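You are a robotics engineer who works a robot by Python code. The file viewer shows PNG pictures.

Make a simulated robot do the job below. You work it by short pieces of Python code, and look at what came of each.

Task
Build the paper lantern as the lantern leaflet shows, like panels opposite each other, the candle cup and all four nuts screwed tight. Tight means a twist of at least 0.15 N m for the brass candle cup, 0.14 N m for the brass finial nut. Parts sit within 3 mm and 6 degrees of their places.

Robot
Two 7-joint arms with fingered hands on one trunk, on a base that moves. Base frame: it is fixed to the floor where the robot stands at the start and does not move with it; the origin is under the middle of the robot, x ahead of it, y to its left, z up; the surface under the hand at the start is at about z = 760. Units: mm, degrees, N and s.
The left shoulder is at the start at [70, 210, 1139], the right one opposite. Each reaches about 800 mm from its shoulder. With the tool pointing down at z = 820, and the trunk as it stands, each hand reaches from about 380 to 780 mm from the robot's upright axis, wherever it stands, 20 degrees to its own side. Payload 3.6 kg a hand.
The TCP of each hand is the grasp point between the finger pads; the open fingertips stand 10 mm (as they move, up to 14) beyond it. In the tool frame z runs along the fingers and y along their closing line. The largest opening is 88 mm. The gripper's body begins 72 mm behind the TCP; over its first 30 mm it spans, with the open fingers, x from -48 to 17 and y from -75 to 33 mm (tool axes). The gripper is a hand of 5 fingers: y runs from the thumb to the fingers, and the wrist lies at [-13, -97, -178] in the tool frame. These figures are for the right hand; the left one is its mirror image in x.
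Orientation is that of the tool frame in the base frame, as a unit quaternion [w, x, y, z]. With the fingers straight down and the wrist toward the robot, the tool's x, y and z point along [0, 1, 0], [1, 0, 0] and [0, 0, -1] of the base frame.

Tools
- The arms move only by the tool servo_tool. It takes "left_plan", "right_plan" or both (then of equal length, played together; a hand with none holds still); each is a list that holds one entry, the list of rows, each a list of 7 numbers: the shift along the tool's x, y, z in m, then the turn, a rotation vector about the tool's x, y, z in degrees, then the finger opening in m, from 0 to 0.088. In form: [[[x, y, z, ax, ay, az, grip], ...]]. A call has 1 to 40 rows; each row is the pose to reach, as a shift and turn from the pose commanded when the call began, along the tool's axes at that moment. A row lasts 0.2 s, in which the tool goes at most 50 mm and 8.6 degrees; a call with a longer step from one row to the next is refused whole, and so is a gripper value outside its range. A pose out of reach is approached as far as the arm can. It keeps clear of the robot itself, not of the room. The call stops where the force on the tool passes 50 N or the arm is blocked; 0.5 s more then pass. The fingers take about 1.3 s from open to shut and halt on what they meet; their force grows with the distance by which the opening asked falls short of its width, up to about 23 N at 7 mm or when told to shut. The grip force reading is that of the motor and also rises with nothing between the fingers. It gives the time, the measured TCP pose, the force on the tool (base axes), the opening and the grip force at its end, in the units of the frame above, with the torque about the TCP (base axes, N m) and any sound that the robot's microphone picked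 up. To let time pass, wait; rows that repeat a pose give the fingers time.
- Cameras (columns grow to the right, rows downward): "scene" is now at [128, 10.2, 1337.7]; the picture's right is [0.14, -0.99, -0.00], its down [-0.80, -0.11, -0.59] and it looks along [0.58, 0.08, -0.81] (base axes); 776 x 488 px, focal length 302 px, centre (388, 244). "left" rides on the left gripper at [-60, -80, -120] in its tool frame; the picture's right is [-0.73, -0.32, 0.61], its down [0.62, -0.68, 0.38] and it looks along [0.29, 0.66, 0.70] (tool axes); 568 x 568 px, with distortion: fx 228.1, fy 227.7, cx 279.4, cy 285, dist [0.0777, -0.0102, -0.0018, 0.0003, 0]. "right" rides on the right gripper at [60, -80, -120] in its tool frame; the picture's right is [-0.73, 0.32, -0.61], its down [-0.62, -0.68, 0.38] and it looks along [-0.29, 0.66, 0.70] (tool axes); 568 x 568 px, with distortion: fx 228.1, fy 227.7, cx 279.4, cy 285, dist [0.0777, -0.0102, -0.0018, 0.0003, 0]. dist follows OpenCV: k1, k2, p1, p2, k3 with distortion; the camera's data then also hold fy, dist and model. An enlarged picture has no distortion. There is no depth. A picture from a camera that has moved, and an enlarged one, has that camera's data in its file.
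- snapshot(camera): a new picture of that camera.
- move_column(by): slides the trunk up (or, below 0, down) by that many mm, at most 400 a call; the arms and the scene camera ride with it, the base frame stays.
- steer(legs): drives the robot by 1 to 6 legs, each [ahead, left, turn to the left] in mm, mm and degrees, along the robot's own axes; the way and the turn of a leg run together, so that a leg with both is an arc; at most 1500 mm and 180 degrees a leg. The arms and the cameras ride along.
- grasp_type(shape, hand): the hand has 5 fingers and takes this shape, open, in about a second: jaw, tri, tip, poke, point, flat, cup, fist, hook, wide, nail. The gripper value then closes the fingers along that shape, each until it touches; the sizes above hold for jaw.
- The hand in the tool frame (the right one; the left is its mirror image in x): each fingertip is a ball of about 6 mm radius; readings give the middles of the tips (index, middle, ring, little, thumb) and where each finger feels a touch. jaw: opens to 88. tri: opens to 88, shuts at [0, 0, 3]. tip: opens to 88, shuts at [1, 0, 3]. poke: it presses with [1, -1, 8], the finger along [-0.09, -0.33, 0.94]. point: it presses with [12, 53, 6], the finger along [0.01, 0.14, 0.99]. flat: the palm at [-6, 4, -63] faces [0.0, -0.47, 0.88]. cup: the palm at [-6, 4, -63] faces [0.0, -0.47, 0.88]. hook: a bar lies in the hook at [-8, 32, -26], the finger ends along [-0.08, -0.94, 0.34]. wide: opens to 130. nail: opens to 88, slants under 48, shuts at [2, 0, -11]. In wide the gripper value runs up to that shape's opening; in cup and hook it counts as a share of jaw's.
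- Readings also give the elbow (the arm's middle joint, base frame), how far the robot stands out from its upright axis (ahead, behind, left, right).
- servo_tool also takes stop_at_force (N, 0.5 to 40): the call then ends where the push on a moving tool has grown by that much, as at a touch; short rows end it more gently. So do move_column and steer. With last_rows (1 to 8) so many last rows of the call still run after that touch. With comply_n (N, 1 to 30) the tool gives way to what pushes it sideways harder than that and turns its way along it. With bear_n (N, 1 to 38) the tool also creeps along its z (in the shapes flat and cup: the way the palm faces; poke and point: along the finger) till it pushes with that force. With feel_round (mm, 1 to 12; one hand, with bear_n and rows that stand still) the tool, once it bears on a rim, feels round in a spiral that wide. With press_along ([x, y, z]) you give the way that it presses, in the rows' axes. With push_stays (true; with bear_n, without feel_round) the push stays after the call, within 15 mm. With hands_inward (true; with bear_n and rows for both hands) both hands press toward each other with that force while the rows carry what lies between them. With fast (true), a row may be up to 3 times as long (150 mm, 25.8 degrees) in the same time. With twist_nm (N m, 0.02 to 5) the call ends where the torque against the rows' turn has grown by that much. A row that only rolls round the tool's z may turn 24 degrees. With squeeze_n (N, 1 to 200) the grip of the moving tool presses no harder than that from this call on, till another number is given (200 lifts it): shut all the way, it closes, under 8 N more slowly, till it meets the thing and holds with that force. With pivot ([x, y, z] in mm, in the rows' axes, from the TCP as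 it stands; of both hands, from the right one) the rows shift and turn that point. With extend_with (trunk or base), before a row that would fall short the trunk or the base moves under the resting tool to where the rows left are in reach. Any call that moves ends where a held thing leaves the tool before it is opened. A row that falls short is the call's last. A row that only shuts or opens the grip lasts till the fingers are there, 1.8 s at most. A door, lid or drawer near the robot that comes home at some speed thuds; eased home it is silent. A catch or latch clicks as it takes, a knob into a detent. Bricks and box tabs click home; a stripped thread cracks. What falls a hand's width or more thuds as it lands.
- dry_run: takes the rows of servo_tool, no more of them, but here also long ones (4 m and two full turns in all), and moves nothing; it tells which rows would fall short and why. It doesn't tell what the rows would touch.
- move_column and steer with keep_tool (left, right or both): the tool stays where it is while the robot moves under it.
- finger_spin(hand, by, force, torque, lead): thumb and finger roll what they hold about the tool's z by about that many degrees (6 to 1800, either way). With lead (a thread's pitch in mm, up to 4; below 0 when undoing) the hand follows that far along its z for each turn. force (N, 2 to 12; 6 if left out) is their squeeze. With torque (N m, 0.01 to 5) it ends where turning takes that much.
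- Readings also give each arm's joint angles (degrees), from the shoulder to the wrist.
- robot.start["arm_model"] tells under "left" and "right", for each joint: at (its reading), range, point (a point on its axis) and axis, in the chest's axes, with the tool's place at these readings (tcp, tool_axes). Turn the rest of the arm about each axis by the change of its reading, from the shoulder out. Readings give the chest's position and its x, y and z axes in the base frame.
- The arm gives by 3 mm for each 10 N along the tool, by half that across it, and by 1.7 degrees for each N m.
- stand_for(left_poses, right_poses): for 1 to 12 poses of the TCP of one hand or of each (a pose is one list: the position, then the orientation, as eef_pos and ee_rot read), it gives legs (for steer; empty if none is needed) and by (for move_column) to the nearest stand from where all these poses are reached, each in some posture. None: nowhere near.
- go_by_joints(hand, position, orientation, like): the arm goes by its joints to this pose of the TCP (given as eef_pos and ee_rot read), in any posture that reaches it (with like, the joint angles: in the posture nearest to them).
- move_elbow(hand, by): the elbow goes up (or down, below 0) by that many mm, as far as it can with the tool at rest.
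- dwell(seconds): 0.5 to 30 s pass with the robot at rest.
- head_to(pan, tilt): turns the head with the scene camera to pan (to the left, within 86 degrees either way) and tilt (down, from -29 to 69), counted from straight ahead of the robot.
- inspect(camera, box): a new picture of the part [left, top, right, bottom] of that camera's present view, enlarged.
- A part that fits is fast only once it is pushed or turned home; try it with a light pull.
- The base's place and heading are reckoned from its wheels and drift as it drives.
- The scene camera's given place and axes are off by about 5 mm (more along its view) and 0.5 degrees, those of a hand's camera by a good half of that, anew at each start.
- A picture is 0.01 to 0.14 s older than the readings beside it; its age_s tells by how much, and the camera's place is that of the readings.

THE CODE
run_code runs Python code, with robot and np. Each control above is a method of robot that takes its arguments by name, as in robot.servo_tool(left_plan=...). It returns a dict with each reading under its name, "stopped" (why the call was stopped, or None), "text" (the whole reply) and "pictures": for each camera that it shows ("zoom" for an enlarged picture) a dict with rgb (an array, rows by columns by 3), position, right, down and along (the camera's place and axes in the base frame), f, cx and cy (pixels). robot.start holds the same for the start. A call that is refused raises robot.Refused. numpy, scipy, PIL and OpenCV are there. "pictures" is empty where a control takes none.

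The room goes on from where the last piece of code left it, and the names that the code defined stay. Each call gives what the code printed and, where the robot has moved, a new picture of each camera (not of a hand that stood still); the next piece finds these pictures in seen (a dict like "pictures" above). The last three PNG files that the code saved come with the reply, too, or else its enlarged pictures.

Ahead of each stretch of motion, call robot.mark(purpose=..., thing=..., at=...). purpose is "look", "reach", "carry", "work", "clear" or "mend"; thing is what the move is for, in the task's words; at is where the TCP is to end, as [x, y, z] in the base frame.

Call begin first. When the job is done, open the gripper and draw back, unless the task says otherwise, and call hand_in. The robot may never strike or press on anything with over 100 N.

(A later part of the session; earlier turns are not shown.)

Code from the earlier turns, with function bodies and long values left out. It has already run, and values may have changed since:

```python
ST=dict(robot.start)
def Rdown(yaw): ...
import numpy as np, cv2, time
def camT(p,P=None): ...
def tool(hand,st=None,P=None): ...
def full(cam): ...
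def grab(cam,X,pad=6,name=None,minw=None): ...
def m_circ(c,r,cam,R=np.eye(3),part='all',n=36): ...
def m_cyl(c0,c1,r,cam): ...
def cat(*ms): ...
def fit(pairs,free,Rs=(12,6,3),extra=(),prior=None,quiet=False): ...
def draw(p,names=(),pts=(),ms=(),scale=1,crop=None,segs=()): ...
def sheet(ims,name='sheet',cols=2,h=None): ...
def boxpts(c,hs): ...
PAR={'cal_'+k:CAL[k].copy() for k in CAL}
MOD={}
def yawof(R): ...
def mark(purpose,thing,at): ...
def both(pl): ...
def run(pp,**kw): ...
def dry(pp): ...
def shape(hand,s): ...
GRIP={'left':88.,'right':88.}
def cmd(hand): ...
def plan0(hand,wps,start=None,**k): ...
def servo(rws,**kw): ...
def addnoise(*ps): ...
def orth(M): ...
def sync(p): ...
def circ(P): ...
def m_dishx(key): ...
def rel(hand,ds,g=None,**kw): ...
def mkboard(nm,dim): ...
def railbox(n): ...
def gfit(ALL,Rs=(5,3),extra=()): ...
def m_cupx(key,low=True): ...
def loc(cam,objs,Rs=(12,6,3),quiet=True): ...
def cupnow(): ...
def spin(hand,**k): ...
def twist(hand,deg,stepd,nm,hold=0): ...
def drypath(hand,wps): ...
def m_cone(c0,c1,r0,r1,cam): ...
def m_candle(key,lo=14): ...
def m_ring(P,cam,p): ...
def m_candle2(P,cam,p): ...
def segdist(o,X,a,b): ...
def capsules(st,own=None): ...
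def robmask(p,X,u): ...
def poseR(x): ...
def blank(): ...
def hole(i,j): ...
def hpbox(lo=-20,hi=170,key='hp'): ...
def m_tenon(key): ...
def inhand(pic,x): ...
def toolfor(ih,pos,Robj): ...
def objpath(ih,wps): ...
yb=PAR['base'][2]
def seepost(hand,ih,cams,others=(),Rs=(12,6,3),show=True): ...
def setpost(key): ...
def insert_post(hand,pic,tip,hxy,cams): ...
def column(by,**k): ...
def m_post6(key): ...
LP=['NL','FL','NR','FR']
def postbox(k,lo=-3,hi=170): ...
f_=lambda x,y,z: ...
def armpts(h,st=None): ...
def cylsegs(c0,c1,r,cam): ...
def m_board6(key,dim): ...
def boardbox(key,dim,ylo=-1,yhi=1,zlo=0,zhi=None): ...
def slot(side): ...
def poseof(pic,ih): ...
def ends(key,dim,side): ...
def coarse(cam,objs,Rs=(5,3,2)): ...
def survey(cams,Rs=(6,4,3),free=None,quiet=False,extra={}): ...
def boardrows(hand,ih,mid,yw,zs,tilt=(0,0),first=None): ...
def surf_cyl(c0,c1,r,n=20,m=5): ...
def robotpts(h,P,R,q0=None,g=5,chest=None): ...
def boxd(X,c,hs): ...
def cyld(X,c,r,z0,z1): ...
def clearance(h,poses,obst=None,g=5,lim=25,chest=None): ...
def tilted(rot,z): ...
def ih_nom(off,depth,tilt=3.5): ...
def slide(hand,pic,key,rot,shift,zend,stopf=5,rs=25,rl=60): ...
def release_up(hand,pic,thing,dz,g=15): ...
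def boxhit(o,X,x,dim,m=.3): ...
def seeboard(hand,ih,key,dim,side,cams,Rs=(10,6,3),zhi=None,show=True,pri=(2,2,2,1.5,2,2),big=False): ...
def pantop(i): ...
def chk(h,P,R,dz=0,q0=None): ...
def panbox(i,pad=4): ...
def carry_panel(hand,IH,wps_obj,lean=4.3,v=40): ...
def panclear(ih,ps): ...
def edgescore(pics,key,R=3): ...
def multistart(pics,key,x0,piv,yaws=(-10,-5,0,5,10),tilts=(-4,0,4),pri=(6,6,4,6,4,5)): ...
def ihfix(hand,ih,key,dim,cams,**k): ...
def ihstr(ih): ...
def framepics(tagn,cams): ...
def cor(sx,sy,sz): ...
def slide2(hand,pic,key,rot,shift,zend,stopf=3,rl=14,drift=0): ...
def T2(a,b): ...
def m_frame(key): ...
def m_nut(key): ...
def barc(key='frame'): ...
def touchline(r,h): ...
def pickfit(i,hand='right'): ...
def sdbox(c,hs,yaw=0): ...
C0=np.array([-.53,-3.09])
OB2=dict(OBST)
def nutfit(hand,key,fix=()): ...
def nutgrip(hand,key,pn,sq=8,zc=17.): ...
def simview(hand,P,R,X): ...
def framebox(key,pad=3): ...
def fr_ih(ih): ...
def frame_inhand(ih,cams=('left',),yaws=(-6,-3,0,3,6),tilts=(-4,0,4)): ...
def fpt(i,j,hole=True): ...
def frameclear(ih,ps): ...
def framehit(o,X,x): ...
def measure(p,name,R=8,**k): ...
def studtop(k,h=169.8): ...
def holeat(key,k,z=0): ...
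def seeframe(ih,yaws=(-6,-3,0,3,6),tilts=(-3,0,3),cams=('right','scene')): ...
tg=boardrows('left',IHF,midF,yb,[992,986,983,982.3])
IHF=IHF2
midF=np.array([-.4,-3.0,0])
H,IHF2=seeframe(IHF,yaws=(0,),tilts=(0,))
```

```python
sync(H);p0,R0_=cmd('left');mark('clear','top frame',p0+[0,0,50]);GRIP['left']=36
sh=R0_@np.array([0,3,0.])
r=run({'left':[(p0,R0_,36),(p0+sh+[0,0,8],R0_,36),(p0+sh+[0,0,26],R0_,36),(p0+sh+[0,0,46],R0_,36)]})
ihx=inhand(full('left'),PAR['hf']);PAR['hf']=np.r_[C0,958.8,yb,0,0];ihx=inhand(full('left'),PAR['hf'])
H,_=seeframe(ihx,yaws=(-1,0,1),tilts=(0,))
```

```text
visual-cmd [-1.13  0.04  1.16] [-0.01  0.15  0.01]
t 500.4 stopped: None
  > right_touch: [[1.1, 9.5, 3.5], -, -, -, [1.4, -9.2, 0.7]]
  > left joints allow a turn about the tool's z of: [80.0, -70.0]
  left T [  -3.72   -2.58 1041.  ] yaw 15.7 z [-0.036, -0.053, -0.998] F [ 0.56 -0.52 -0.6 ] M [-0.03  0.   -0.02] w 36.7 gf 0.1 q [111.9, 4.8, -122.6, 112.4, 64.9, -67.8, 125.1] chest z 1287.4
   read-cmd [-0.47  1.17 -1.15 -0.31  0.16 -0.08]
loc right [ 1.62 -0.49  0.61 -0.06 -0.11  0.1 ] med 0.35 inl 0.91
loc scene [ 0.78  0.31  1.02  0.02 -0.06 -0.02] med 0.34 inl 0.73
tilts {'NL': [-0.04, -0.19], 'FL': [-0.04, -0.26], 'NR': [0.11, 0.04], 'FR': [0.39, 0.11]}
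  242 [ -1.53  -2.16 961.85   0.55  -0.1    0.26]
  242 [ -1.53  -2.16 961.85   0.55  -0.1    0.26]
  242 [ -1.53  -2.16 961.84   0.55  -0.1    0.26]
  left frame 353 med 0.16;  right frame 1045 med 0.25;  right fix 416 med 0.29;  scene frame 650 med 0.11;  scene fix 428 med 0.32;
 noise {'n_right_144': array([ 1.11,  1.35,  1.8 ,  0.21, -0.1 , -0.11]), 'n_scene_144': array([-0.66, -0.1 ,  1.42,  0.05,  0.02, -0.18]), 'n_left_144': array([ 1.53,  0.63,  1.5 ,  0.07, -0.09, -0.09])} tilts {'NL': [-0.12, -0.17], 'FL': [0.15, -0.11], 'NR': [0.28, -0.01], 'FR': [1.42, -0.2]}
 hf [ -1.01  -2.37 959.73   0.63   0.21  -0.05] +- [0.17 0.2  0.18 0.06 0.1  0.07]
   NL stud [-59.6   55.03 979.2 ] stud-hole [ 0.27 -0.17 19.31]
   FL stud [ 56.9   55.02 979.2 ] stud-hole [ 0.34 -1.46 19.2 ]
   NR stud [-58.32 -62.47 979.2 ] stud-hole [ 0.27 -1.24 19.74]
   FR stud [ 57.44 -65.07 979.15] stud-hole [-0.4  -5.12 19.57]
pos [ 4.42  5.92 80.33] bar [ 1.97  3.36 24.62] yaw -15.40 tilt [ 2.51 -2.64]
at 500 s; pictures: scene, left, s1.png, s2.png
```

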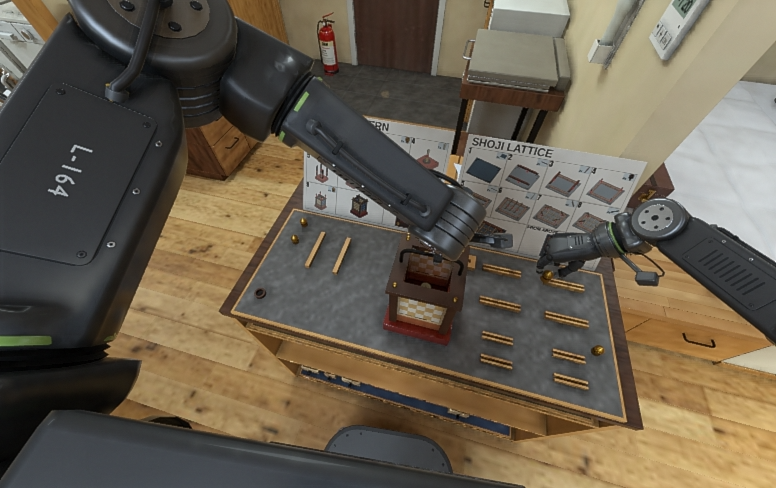

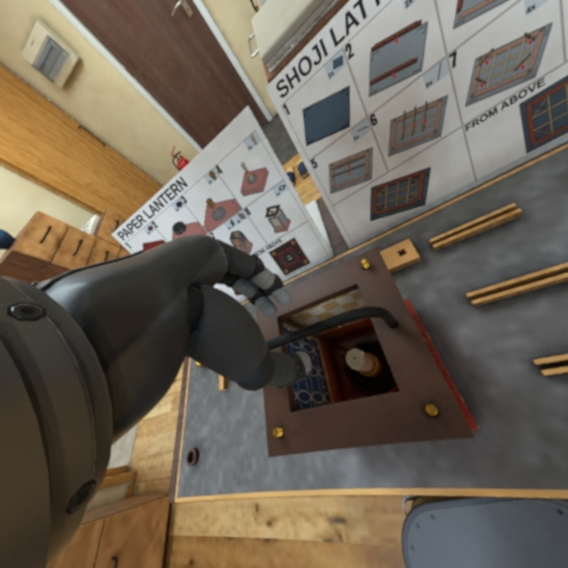

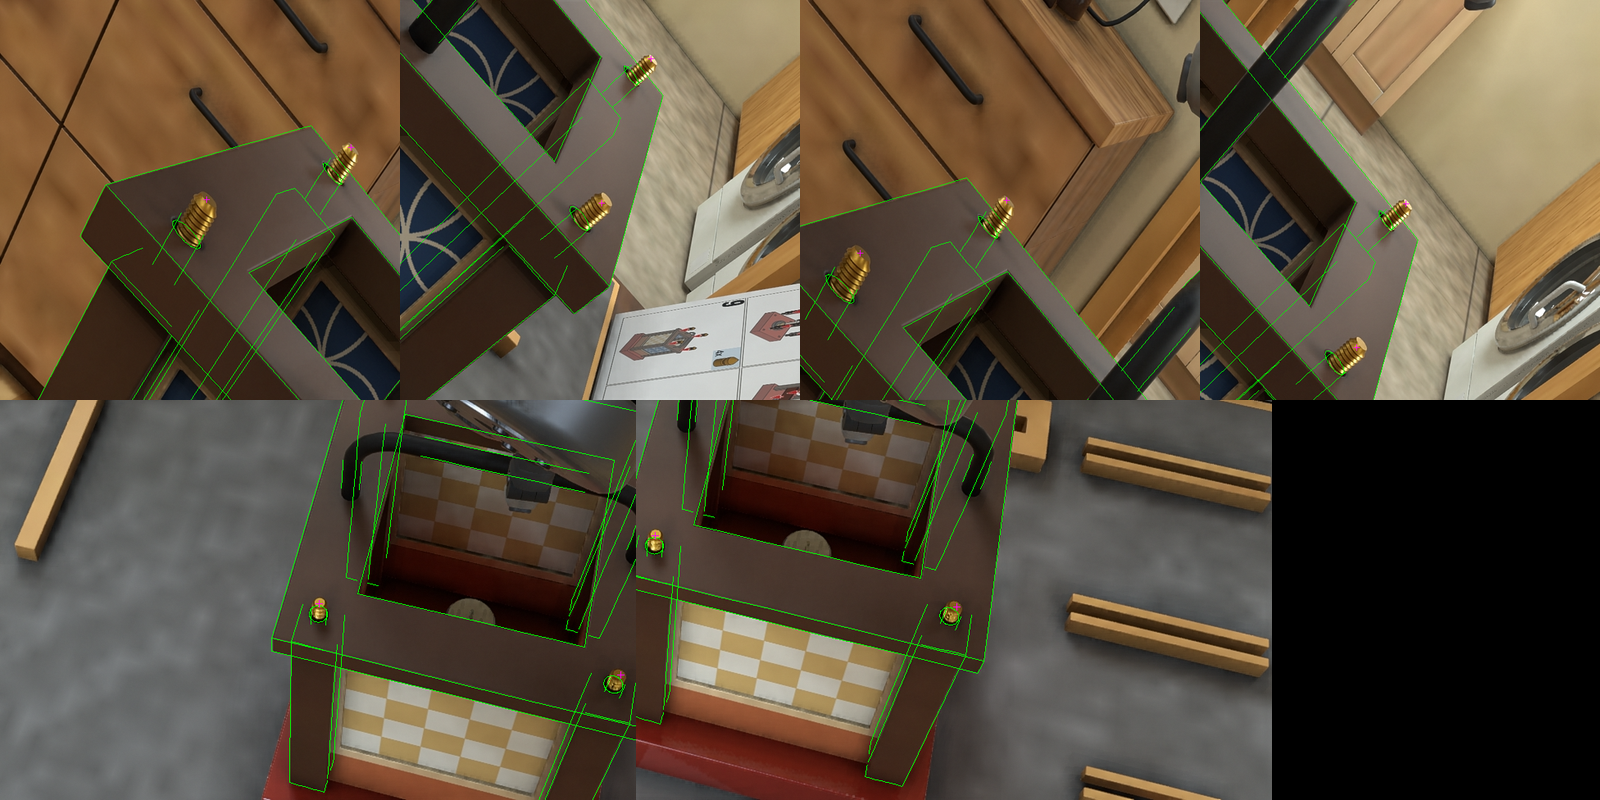

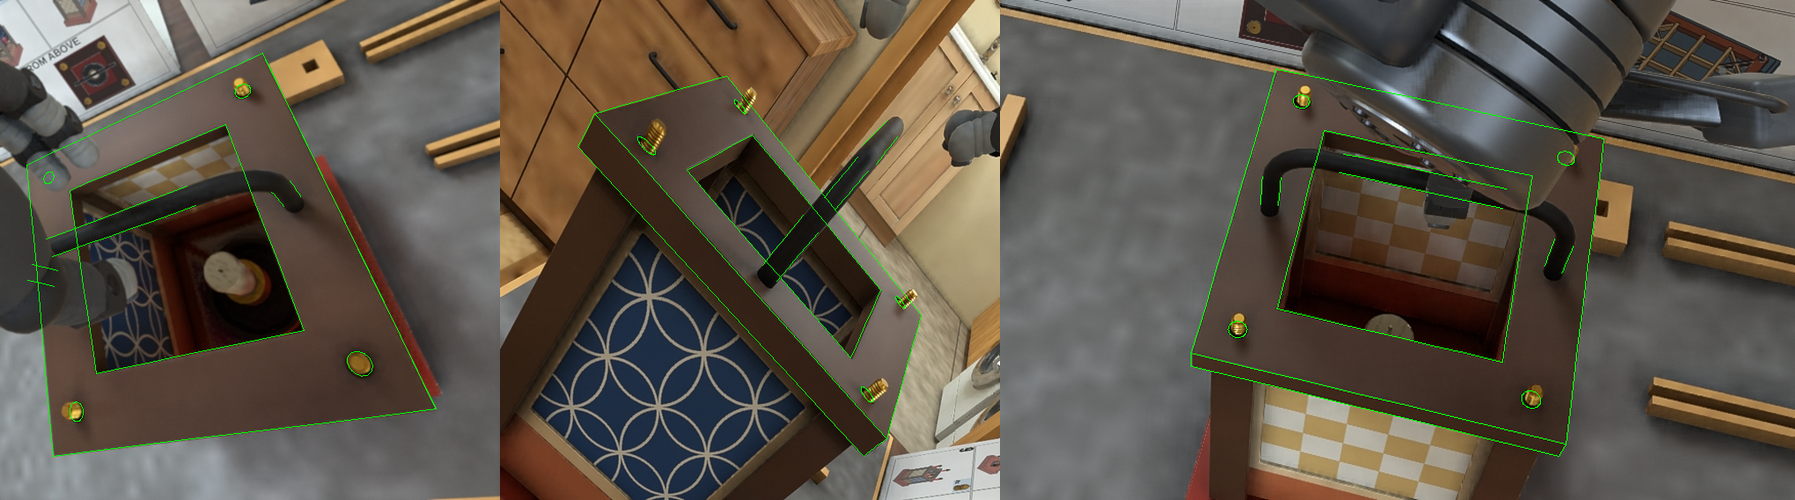

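```python
import inspect as _i
Fs=full('scene');Fr=full('right');Fl=full('left')
sheet([draw(Fs,['n1','n2','nR','hf']),draw(Fr,['hf']),draw(Fl,[])],'s1',cols=2,h=600)
for h in('left','right'):print(h,tool(h)[0],yawof(tool(h)[1]),ST[h+'_joint angles'],GRIP[h],ST[h+'_width'])
print(ST['chest position'],{k:PAR[k].round(1) for k in['n1','n2','nR','hu','udim','fdim','hf']})
print(list(OB2.keys()))
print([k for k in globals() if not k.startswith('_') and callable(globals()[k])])
```

```text
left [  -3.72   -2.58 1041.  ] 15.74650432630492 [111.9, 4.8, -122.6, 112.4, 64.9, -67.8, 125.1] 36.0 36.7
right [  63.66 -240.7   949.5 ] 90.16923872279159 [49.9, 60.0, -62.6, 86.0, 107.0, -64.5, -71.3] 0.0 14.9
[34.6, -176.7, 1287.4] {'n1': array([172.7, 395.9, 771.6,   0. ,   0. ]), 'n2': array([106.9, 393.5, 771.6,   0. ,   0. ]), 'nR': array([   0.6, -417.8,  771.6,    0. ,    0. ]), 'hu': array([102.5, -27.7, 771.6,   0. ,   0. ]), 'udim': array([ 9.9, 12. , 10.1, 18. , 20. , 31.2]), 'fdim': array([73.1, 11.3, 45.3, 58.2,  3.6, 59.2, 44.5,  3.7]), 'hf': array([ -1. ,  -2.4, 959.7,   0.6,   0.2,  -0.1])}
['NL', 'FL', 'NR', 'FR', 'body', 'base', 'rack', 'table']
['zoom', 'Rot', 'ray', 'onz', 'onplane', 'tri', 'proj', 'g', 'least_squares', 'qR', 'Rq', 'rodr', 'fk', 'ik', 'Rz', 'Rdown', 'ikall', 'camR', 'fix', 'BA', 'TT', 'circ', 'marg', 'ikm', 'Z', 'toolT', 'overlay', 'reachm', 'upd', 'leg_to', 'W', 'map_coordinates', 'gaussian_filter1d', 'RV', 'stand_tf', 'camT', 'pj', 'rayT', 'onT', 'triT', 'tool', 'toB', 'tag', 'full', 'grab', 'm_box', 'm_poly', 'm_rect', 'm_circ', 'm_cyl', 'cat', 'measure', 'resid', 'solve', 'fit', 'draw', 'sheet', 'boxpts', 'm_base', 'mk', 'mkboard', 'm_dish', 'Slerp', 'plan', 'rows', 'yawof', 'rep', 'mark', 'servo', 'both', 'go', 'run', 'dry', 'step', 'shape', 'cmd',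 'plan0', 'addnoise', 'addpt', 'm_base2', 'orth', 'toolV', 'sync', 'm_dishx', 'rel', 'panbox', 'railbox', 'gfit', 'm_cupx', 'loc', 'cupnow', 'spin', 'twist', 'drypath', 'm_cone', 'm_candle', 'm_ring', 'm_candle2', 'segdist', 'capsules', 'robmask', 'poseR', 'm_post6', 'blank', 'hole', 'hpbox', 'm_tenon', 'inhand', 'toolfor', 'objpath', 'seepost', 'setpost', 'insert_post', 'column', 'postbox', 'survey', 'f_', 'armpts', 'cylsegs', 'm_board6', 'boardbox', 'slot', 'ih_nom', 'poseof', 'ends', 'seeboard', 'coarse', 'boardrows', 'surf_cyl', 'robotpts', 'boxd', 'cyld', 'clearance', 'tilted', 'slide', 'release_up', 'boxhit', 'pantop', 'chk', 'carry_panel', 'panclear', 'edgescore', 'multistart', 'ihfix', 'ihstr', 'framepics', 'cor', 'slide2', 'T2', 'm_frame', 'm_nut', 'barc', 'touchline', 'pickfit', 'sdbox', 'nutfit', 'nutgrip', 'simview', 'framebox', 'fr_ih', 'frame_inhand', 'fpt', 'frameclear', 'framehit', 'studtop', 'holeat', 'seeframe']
at 500 s; pictures: s1.png
```

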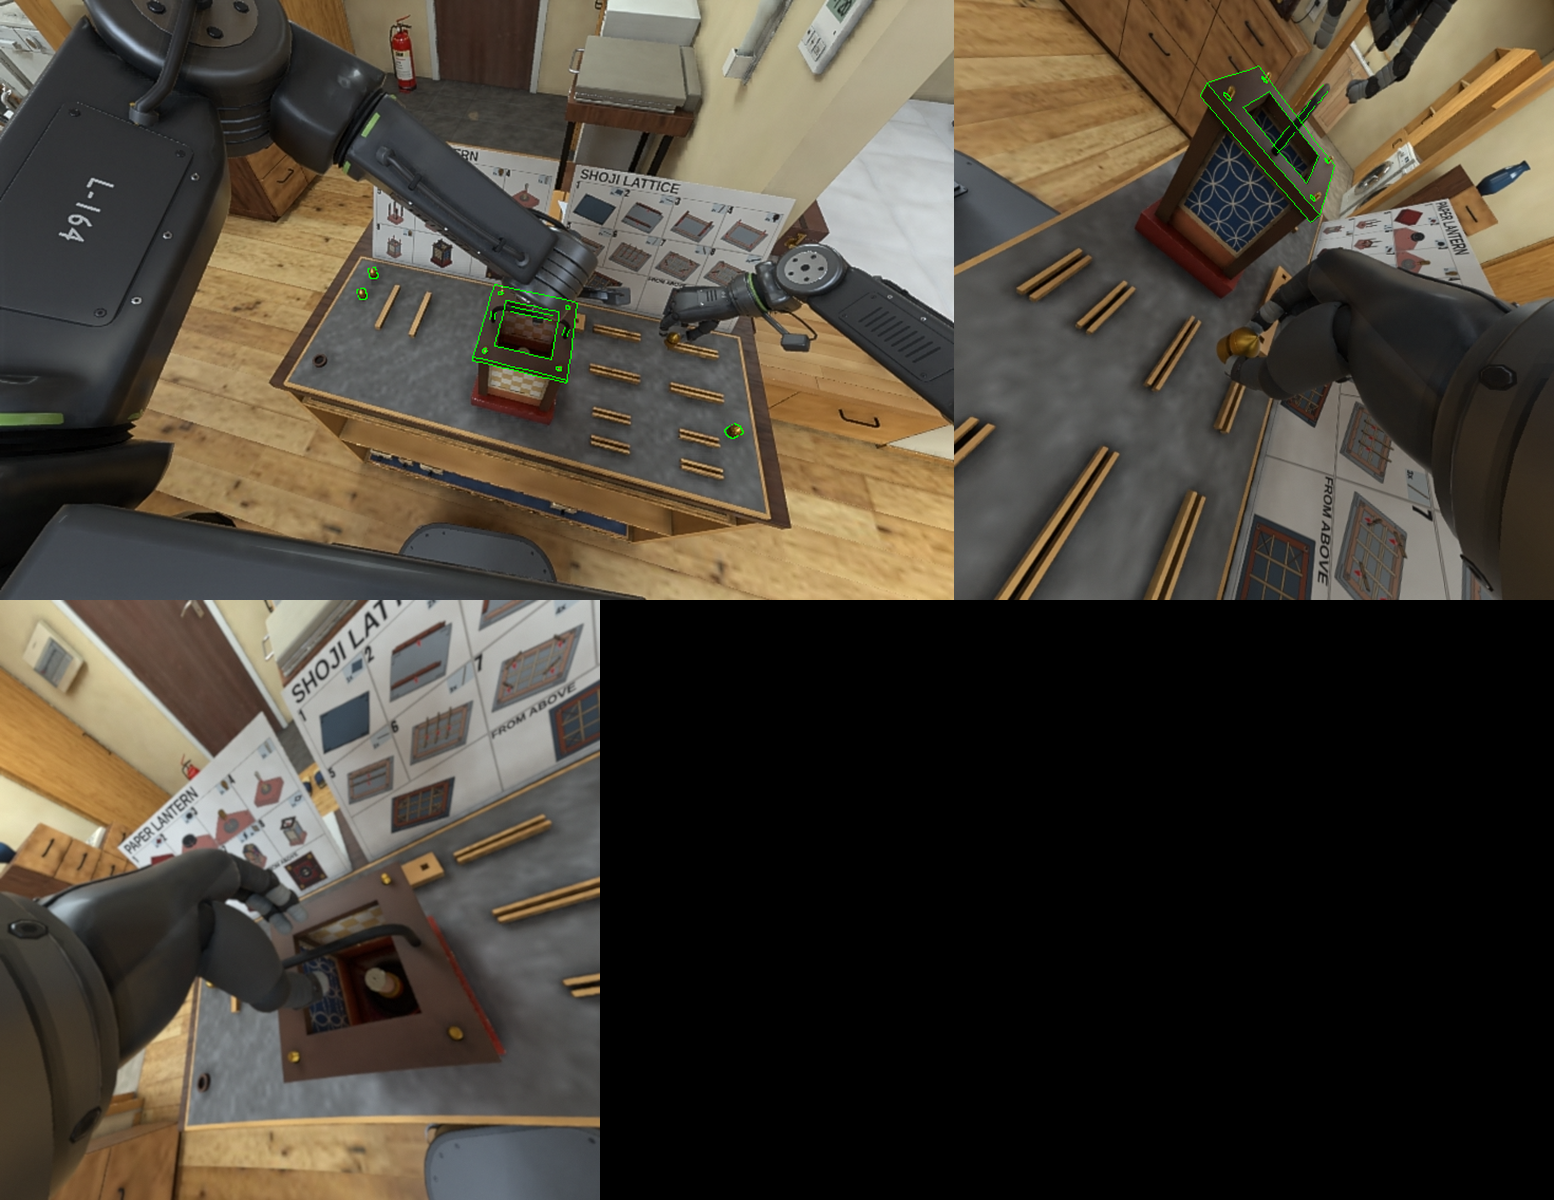

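```python
for dz in(0,-40,-80):
    print('dz',dz)
    for h,nm,P,yws in[('left','n1',[172.7,395.9,788.6],(-20,0,20,40)),('left','n2',[106.9,393.5,788.6],(-40,-20,0,20)),('right','nR',[.6,-417.8,788.6],(-20,10,40,70)),
        ('right','FR',holeat('hf','FR',30),(30,50,70,90,110)),('right','NR',holeat('hf','NR',30),(40,60,80,100,120)),
        ('left','FL',holeat('hf','FL',30),(-30,-50,-70,-90,-110)),('left','NL',holeat('hf','NL',30),(-20,-40,-60,-80,-100))]:
        print('  ',h,nm,[(y,round(chk(h,P,Rdown(y),dz)[0])) for y in yws])
```

```text
dz 0
   left n1 [(-20, -1), (0, -1), (20, -1), (40, -1)]
   left n2 [(-40, -1), (-20, 20), (0, 20), (20, 20)]
   right nR [(-20, 20), (10, 20), (40, 20), (70, 20)]
   right FR [(30, 20), (50, 20), (70, 20), (90, 20), (110, 20)]
   right NR [(40, 5), (60, 10), (80, 15), (100, 20), (120, 20)]
   left FL [(-30, 20), (-50, 20), (-70, 20), (-90, 20), (-110, 20)]
   left NL [(-20, 10), (-40, 15), (-60, 20), (-80, 20), (-100, 20)]
dz -40
   left n1 [(-20, -1), (0, -1), (20, 20), (40, 20)]
   left n2 [(-40, 15), (-20, 20), (0, 20), (20, 20)]
   right nR [(-20, 20), (10, 20), (40, 20), (70, 20)]
   right FR [(30, 20), (50, 20), (70, 20), (90, 20), (110, 20)]
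   right NR [(40, 5), (60, 5), (80, 15), (100, 20), (120, 20)]
   left FL [(-30, 20), (-50, 20), (-70, 20), (-90, 20), (-110, 20)]
   left NL [(-20, 10), (-40, 10), (-60, 15), (-80, 20), (-100, 20)]
dz -80
   left n1 [(-20, -1), (0, 20), (20, 20), (40, 20)]
   left n2 [(-40, 20), (-20, 20), (0, 20), (20, 20)]
   right nR [(-20, 20), (10, 20), (40, 20), (70, 20)]
   right FR [(30, 20), (50, 20), (70, 20), (90, 20), (110, 20)]
   right NR [(40, 1), (60, 5), (80, 10), (100, 20), (120, 20)]
   left FL [(-30, 20), (-50, 20), (-70, 20), (-90, 20), (-110, 20)]
   left NL [(-20, 5), (-40, 10), (-60, 15), (-80, 20), (-100, 20)]
at 500 s; pictures: none, as the robot has not moved
```

```python
sFR=holeat('hf','FR',20.3);print(sFR)
def sdseg(a,b,r):
    a=np.array(a,float);b=np.array(b,float)
    def f_(X):
        t=np.clip((X-a)@(b-a)/((b-a)@(b-a)),0,1);return np.linalg.norm(X-a-t[:,None]*(b-a),axis=1)-r
    return f_
hf=PAR['hf'];Rf=poseR(hf)
hp=lambda v,z:hf[:3]+Rf@np.array([0,v,z])
OB3=dict(OB2);OB3['frame']=sdbox(hf[:3]+[0,0,5.65],[73.1,73.1,5.65],hf[3])
OB3['bar']=sdseg(hp(-52,55.8),hp(52,55.8),3.8);OB3['legR']=sdseg(hp(-59.2,11),hp(-59.2,52),3.8);OB3['legL']=sdseg(hp(59.2,11),hp(59.2,52),3.8)
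Rr=Rdown(85);tr=sFR+[0,0,13+70]-Rr@np.array([1.5,-.5,16.7])
pl={'left':([([8,25,1072],17,36),([100,230,1040],22,36),([172,395,922],25,36)],dict(v=170)),
    'right':([([62,-205,1010],88,0),([58,-120,1068],86,0),(tr,85,0)],dict(v=170))}
pp=both(pl);print(type(pp),{h:len(pp[h]) for h in pp})
for h in pp:
    print(h,[p[0].round().tolist() for p in pp[h]])
d_=dry(pp)
clearance('left',[(p[0],p[1]) for p in pp['left']],OB3,g=36,lim=60);clearance('right',[(p[0],p[1]) for p in pp['right']],OB3,g=15,lim=60)
print(ST['right_fingertips'])
```

```text
[ 57.82 -60.02 979.87]
<class 'dict'> {'left': 5, 'right': 5}
left [[3.0, 12.0, 1059.0], [48.0, 115.0, 1058.0], [108.0, 249.0, 1026.0], [155.0, 356.0, 950.0], [172.0, 395.0, 922.0]]
right [[64.0, -229.0, 969.0], [61.0, -193.0, 1018.0], [59.0, -138.0, 1055.0], [59.0, -82.0, 1075.0], [59.0, -60.0, 1080.0]]
dry: every row is in reach
left fingertips at the last pose, as now bent (base frame): [[507.0, 437.0, 917.0], [496.0, 449.0, 917.0], [465.0, 437.0, 967.0], [459.0, 444.0, 972.0], [467.0, 409.0, 918.0]]
right fingertips at the last pose, as now bent (base frame): [[527.0, -26.0, 1077.0], [537.0, -39.0, 1129.0], [551.0, -38.0, 1135.0], [561.0, -36.0, 1139.0], [533.0, -52.0, 1078.0]]
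ik [  91.   30. -142.   56.   79.  -25.   69.] 0.0 {'thumb-bar': 41, 'fingers-bar': 42, 'fingers-legL': 51, 'thumb-legL': 58}
ik [ 68.  44. -65. 100.  93. -68. -28.] 0.0 {}
[[0.7, 13.5, 3.2], [-7.2, -2.8, -49.1], [-21.0, -3.9, -56.0], [-30.8, -4.9, -59.3], [-0.3, -13.0, 2.1]]
at 500 s; pictures: scene
```

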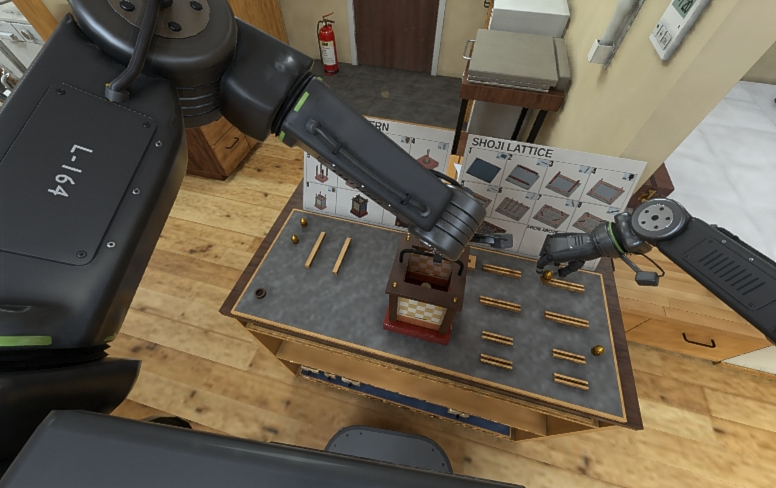

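```python
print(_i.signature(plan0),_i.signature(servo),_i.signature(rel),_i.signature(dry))
pl={'left':([([4,10,1070],17,36),([90,210,1045],22,36),([172,395,922],25,36)],dict(v=36)),
    'right':([([62,-205,1010],88,0),([58,-120,1068],86,0),(tr,85,0)],dict(v=36))}
pp=both(pl)
for h in pp:
    print(h,len(pp[h]),[p[0].round().tolist() for p in pp[h]])
    print(np.linalg.norm(np.diff([cmd(h)[0]]+[p[0] for p in pp[h]],axis=0),axis=1).round())
clearance('left',[(p[0],p[1]) for p in pp['left']],OB3,g=36,lim=60);clearance('right',[(p[0],p[1]) for p in pp['right']],OB3,g=15,lim=60)
```

```text
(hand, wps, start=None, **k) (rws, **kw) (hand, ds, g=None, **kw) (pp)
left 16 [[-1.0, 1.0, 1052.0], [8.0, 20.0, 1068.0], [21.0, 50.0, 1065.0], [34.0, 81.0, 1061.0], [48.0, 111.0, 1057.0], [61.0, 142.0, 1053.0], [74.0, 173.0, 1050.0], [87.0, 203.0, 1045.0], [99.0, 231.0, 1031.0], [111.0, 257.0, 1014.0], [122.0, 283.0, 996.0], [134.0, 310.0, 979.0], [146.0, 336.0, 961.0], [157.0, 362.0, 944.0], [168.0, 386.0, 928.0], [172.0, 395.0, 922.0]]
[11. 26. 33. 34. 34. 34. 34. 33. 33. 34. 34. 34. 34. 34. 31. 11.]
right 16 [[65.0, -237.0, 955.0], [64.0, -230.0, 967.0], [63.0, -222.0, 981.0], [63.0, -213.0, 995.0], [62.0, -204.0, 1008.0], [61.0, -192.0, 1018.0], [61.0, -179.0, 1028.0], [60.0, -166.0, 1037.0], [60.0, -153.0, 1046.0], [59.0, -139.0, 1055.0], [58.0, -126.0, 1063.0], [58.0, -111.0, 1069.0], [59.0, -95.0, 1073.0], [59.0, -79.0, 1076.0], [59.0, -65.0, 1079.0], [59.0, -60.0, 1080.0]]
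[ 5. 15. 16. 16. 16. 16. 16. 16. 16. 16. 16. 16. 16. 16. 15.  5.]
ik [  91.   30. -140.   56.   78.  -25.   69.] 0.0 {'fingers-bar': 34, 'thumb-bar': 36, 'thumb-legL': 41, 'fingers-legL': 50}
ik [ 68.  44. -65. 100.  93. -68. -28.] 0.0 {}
at 500 s; pictures: none, as the robot has not moved
```

```python
mark('reach','finial nut at the far left',[172,395,922])
r=run(pp)
print(r['stopped'])
shape('left','tip')
print(ST['left_fingertips'],ST['left_width'],GRIP)
```

```text
t 504.9 stopped: None
  > right_touch: [[1.1, 9.6, 2.1], -, -, -, [0.8, -8.2, 0.7]]
  > left joints allow a turn about the tool's z of: [10.0, -50.0]
  > right joints allow a turn about the tool's z of: [170.0, -60.0]
  left T [171.24 393.2  921.3 ] yaw 24.8 z [0.001, 0.001, -1.0] F [ 0.17  0.47 -0.1 ] M [0.03 0.01 0.  ] w 36.7 gf 0.1 q [84.5, 36.6, -121.0, 59.0, 64.9, -34.0, 65.9] chest z 1284.5
  right T [  59.33  -59.64 1078.8 ] yaw 84.8 z [-0.001, -0.004, -1.0] F [-0.08  0.98 -0.4 ] M [ 0.   -0.02 -0.01] w 14.9 gf 8.4 q [68.1, 44.3, -65.3, 100.5, 92.7, -68.2, -27.7] chest z 1284.5
   read-cmd [-0.76 -1.8  -0.7   0.08 -0.08 -0.17]
   read-cmd [-0.03  0.01 -0.77 -0.22  0.05 -0.16]
None
t 505.8 stopped: None
  > right_touch: [[0.7, 9.6, 1.8], -, -, -, [0.8, -9.0, 0.8]]
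  left T [170.96 393.3  921.2 ] yaw 24.9 z [0.001, 0.001, -1.0] F [0.54 0.02 0.6 ] M [-0.02 -0.   -0.01] w 75.7 gf 0.0 q [84.5, 36.6, -121.0, 59.0, 64.9, -34.0, 66.0] chest z 1284.5
[[0.4, 48.8, 2.3], [9.0, -2.9, -36.7], [20.5, -6.4, -46.6], [30.4, -6.1, -52.6], [0.3, -49.1, 1.5]]
[[0.4, 48.8, 2.3], [9.0, -2.9, -36.7], [20.5, -6.4, -46.6], [30.4, -6.1, -52.6], [0.3, -49.1, 1.5]] 75.7 {'left': 88.0, 'right': 0.0}
at 506 s; pictures: scene, right, left
```

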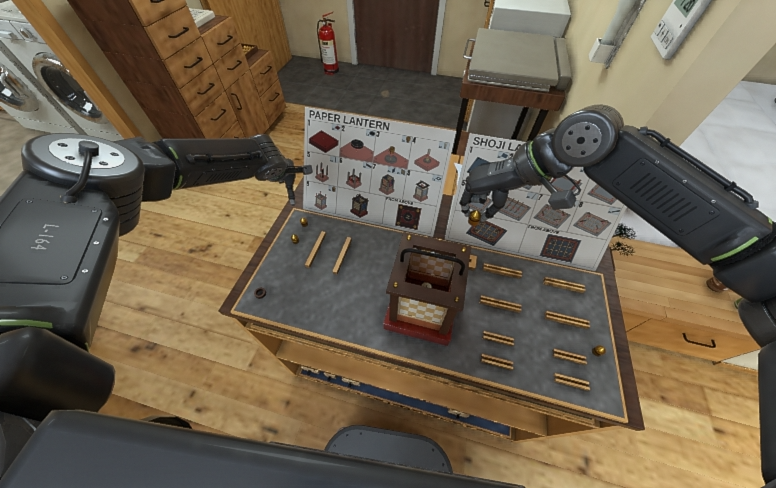

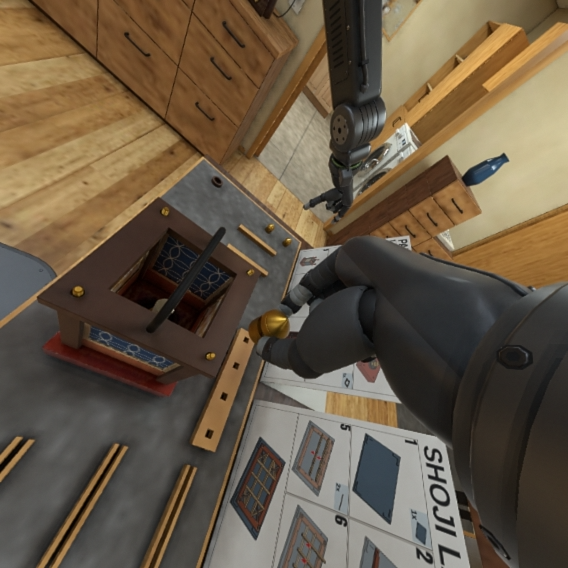

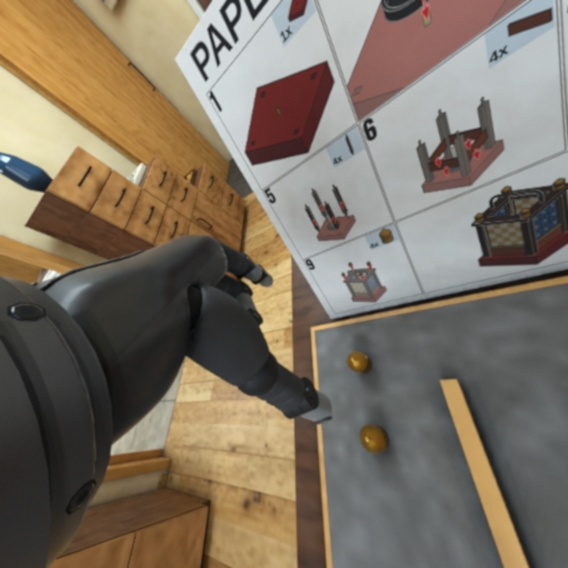

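```python
P_,R_=tool('right');nb=P_+R_@np.array([1.5,-.5,16.7]);PAR['hu']=np.r_[nb,0,0]
pn=grab('right',boxpts(nb+[0,0,15],[14,14,19]),pad=10);ps_=grab('scene',boxpts(nb+[0,0,15],[14,14,19]),pad=10)
st={k:grab('right',boxpts(holeat('hf',k,15),[8,8,8]),pad=10) for k in LP}
sheet([draw(pn,['hu']),draw(ps_,['hu'])]+[draw(st[k],[],pts=[holeat('hf',k,20.3),holeat('hf',k,11.3)]) for k in LP],'s1',cols=3,h=480)
print(LP,PAR['cal_right'],PAR['cal_left'],[k for k in PAR if 'dim' in k]);print(PAR.get('pdim'))
```

```text
['NL', 'FL', 'NR', 'FR'] [-1.1  -0.11 -0.7  -0.09 -0.2   0.21] [ 0.33  1.02 -0.38  0.31 -0.11 -0.11] ['bdim', 'pdim', 'rdim', 'ndim', 'ddim', 'cdim', 'kdim', 'fdim', 'udim']
[  8.72 937.52 789.  ]
at 510 s; pictures: s1.png
```

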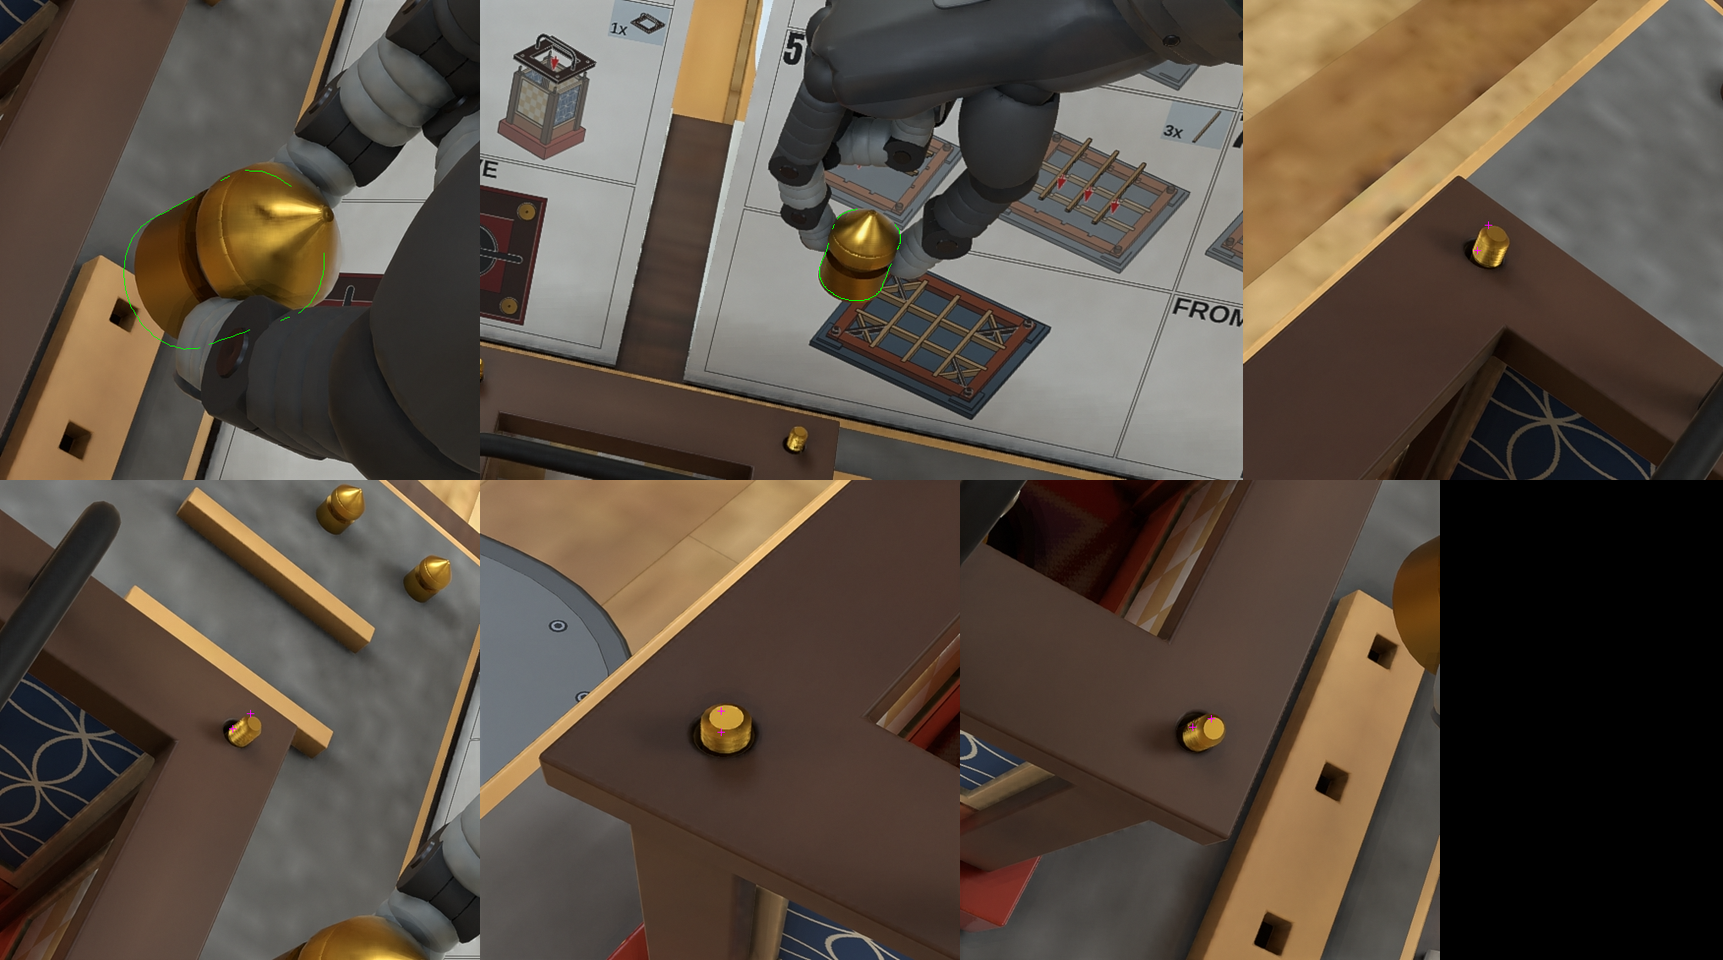

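```python
mark('carry','finial nut to the far right stud',tool('right')[0]-[0,0,70])
r=column(-70)
print(r['stopped'],ST['chest position'])
```

```text
t 511.8 stopped: None
  > right_touch: [[1.7, 10.3, 2.5], -, -, -, [1.1, -9.3, 2.0]]
  left T [171.36 392.63 852.2 ] yaw 24.9 z [0.0, 0.0, -1.0] F [ 0.56 -0.52  0.7 ] M [ 0.02 -0.01 -0.01] w 77.5 gf 0.1 q [84.4, 36.4, -121.4, 58.8, 64.8, -33.7, 66.3] chest z 1219.3
  right T [  60.05  -60.   1011.3 ] yaw 84.8 z [-0.0, -0.002, -1.0] F [ 0.7   0.18 -0.7 ] M [ 0.02  0.03 -0.01] w 14.8 gf 8.0 q [67.9, 44.2, -65.3, 100.5, 92.5, -68.0, -27.8] chest z 1219.3
None [34.6, -174.9, 1219.3]
at 512 s; pictures: scene, right, left
```

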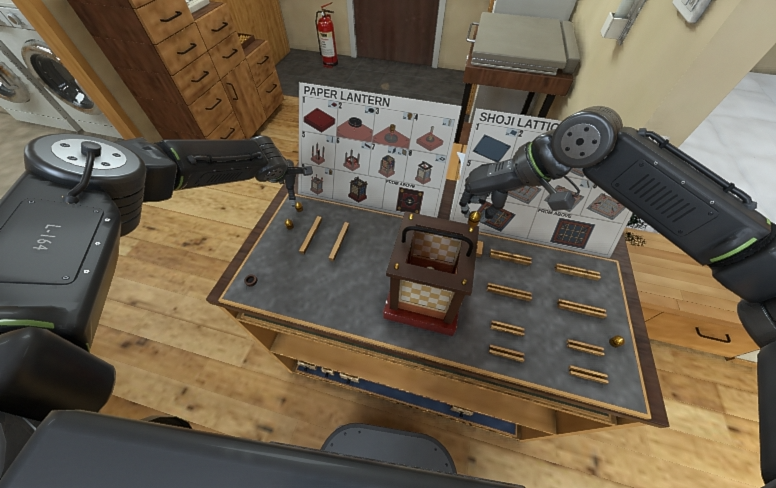

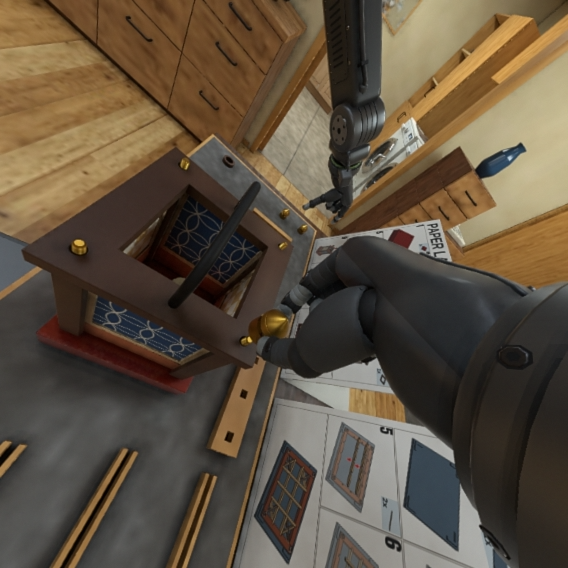

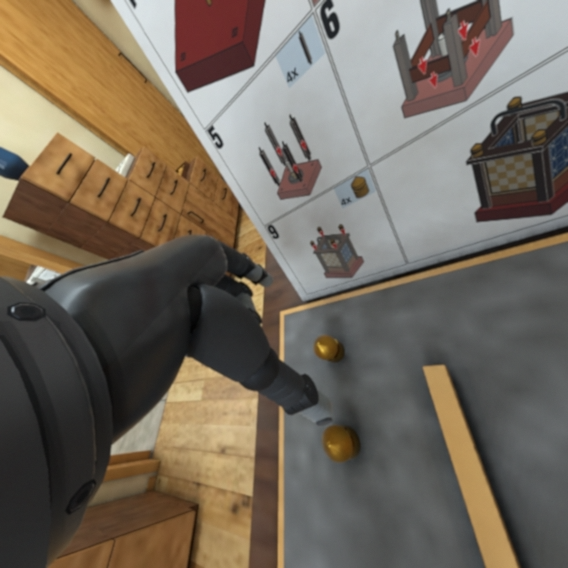

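```python
PAR['sdim']=np.array([3.0,2.1,1.0])
def m_stud(key):
    def f_(P,cam,p):
        o=P[key][:3];r1,r2,ch=P['sdim'];zt=P['hf'][2]+P['fdim'][1]
        return cat(m_cyl(np.r_[o[:2],zt+.8],o-[0,0,ch+.3],r1,cam),m_circ(o,r2,cam,np.eye(3),'all',n=16))
    return f_
for k in LP:
    PAR['s'+k]=holeat('hf',k,20.3);MOD['s'+k]=m_stud('s'+k)
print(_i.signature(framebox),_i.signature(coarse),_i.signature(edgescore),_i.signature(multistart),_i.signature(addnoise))
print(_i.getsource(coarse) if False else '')
def framepic(cam):
    A,B,V=MOD['hf'](PAR,camT(full(cam))[0],None);return grab(cam,np.r_[A[V],B[V]])
pf={c_:framepic(c_) for c_ in('right','scene')}
P_,R_=tool('right');nb=P_+R_@np.array([1.5,-.5,16.7]);PAR['hu']=np.r_[nb,0,0]
pn={c_:grab(c_,np.r_[boxpts(nb+[0,0,15],[12,12,17]),boxpts(PAR['sFR']-[0,0,5],[6,6,6])],pad=6) for c_ in('right','scene')}
pb={c_:grab(c_,boxpts([0,-3,809],[80,80,1])) for c_ in('scene',)}
nk=addnoise(*pf.values(),*pn.values(),*pb.values());print(nk)
ms=fit([(pf[c_],'hf') for c_ in pf]+[(pb['scene'],'base')],nk,Rs=(12,6,3))
print([PAR[k] for k in nk])
sheet([draw(pf[c_],['hf']) for c_ in pf]+[draw(pn[c_],['hu','sFR']) for c_ in pf],'s1',cols=2,h=600)
```

```text
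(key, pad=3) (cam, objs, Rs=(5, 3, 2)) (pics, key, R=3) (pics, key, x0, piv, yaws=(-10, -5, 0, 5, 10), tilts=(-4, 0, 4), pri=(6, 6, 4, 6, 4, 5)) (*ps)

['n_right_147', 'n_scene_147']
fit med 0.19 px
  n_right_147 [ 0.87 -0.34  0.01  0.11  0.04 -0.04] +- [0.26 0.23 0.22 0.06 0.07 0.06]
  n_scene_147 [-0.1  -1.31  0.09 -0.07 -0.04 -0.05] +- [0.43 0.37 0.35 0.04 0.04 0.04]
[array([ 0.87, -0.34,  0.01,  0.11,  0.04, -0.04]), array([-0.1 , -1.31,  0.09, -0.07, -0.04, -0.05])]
at 516 s; pictures: s1.png
```

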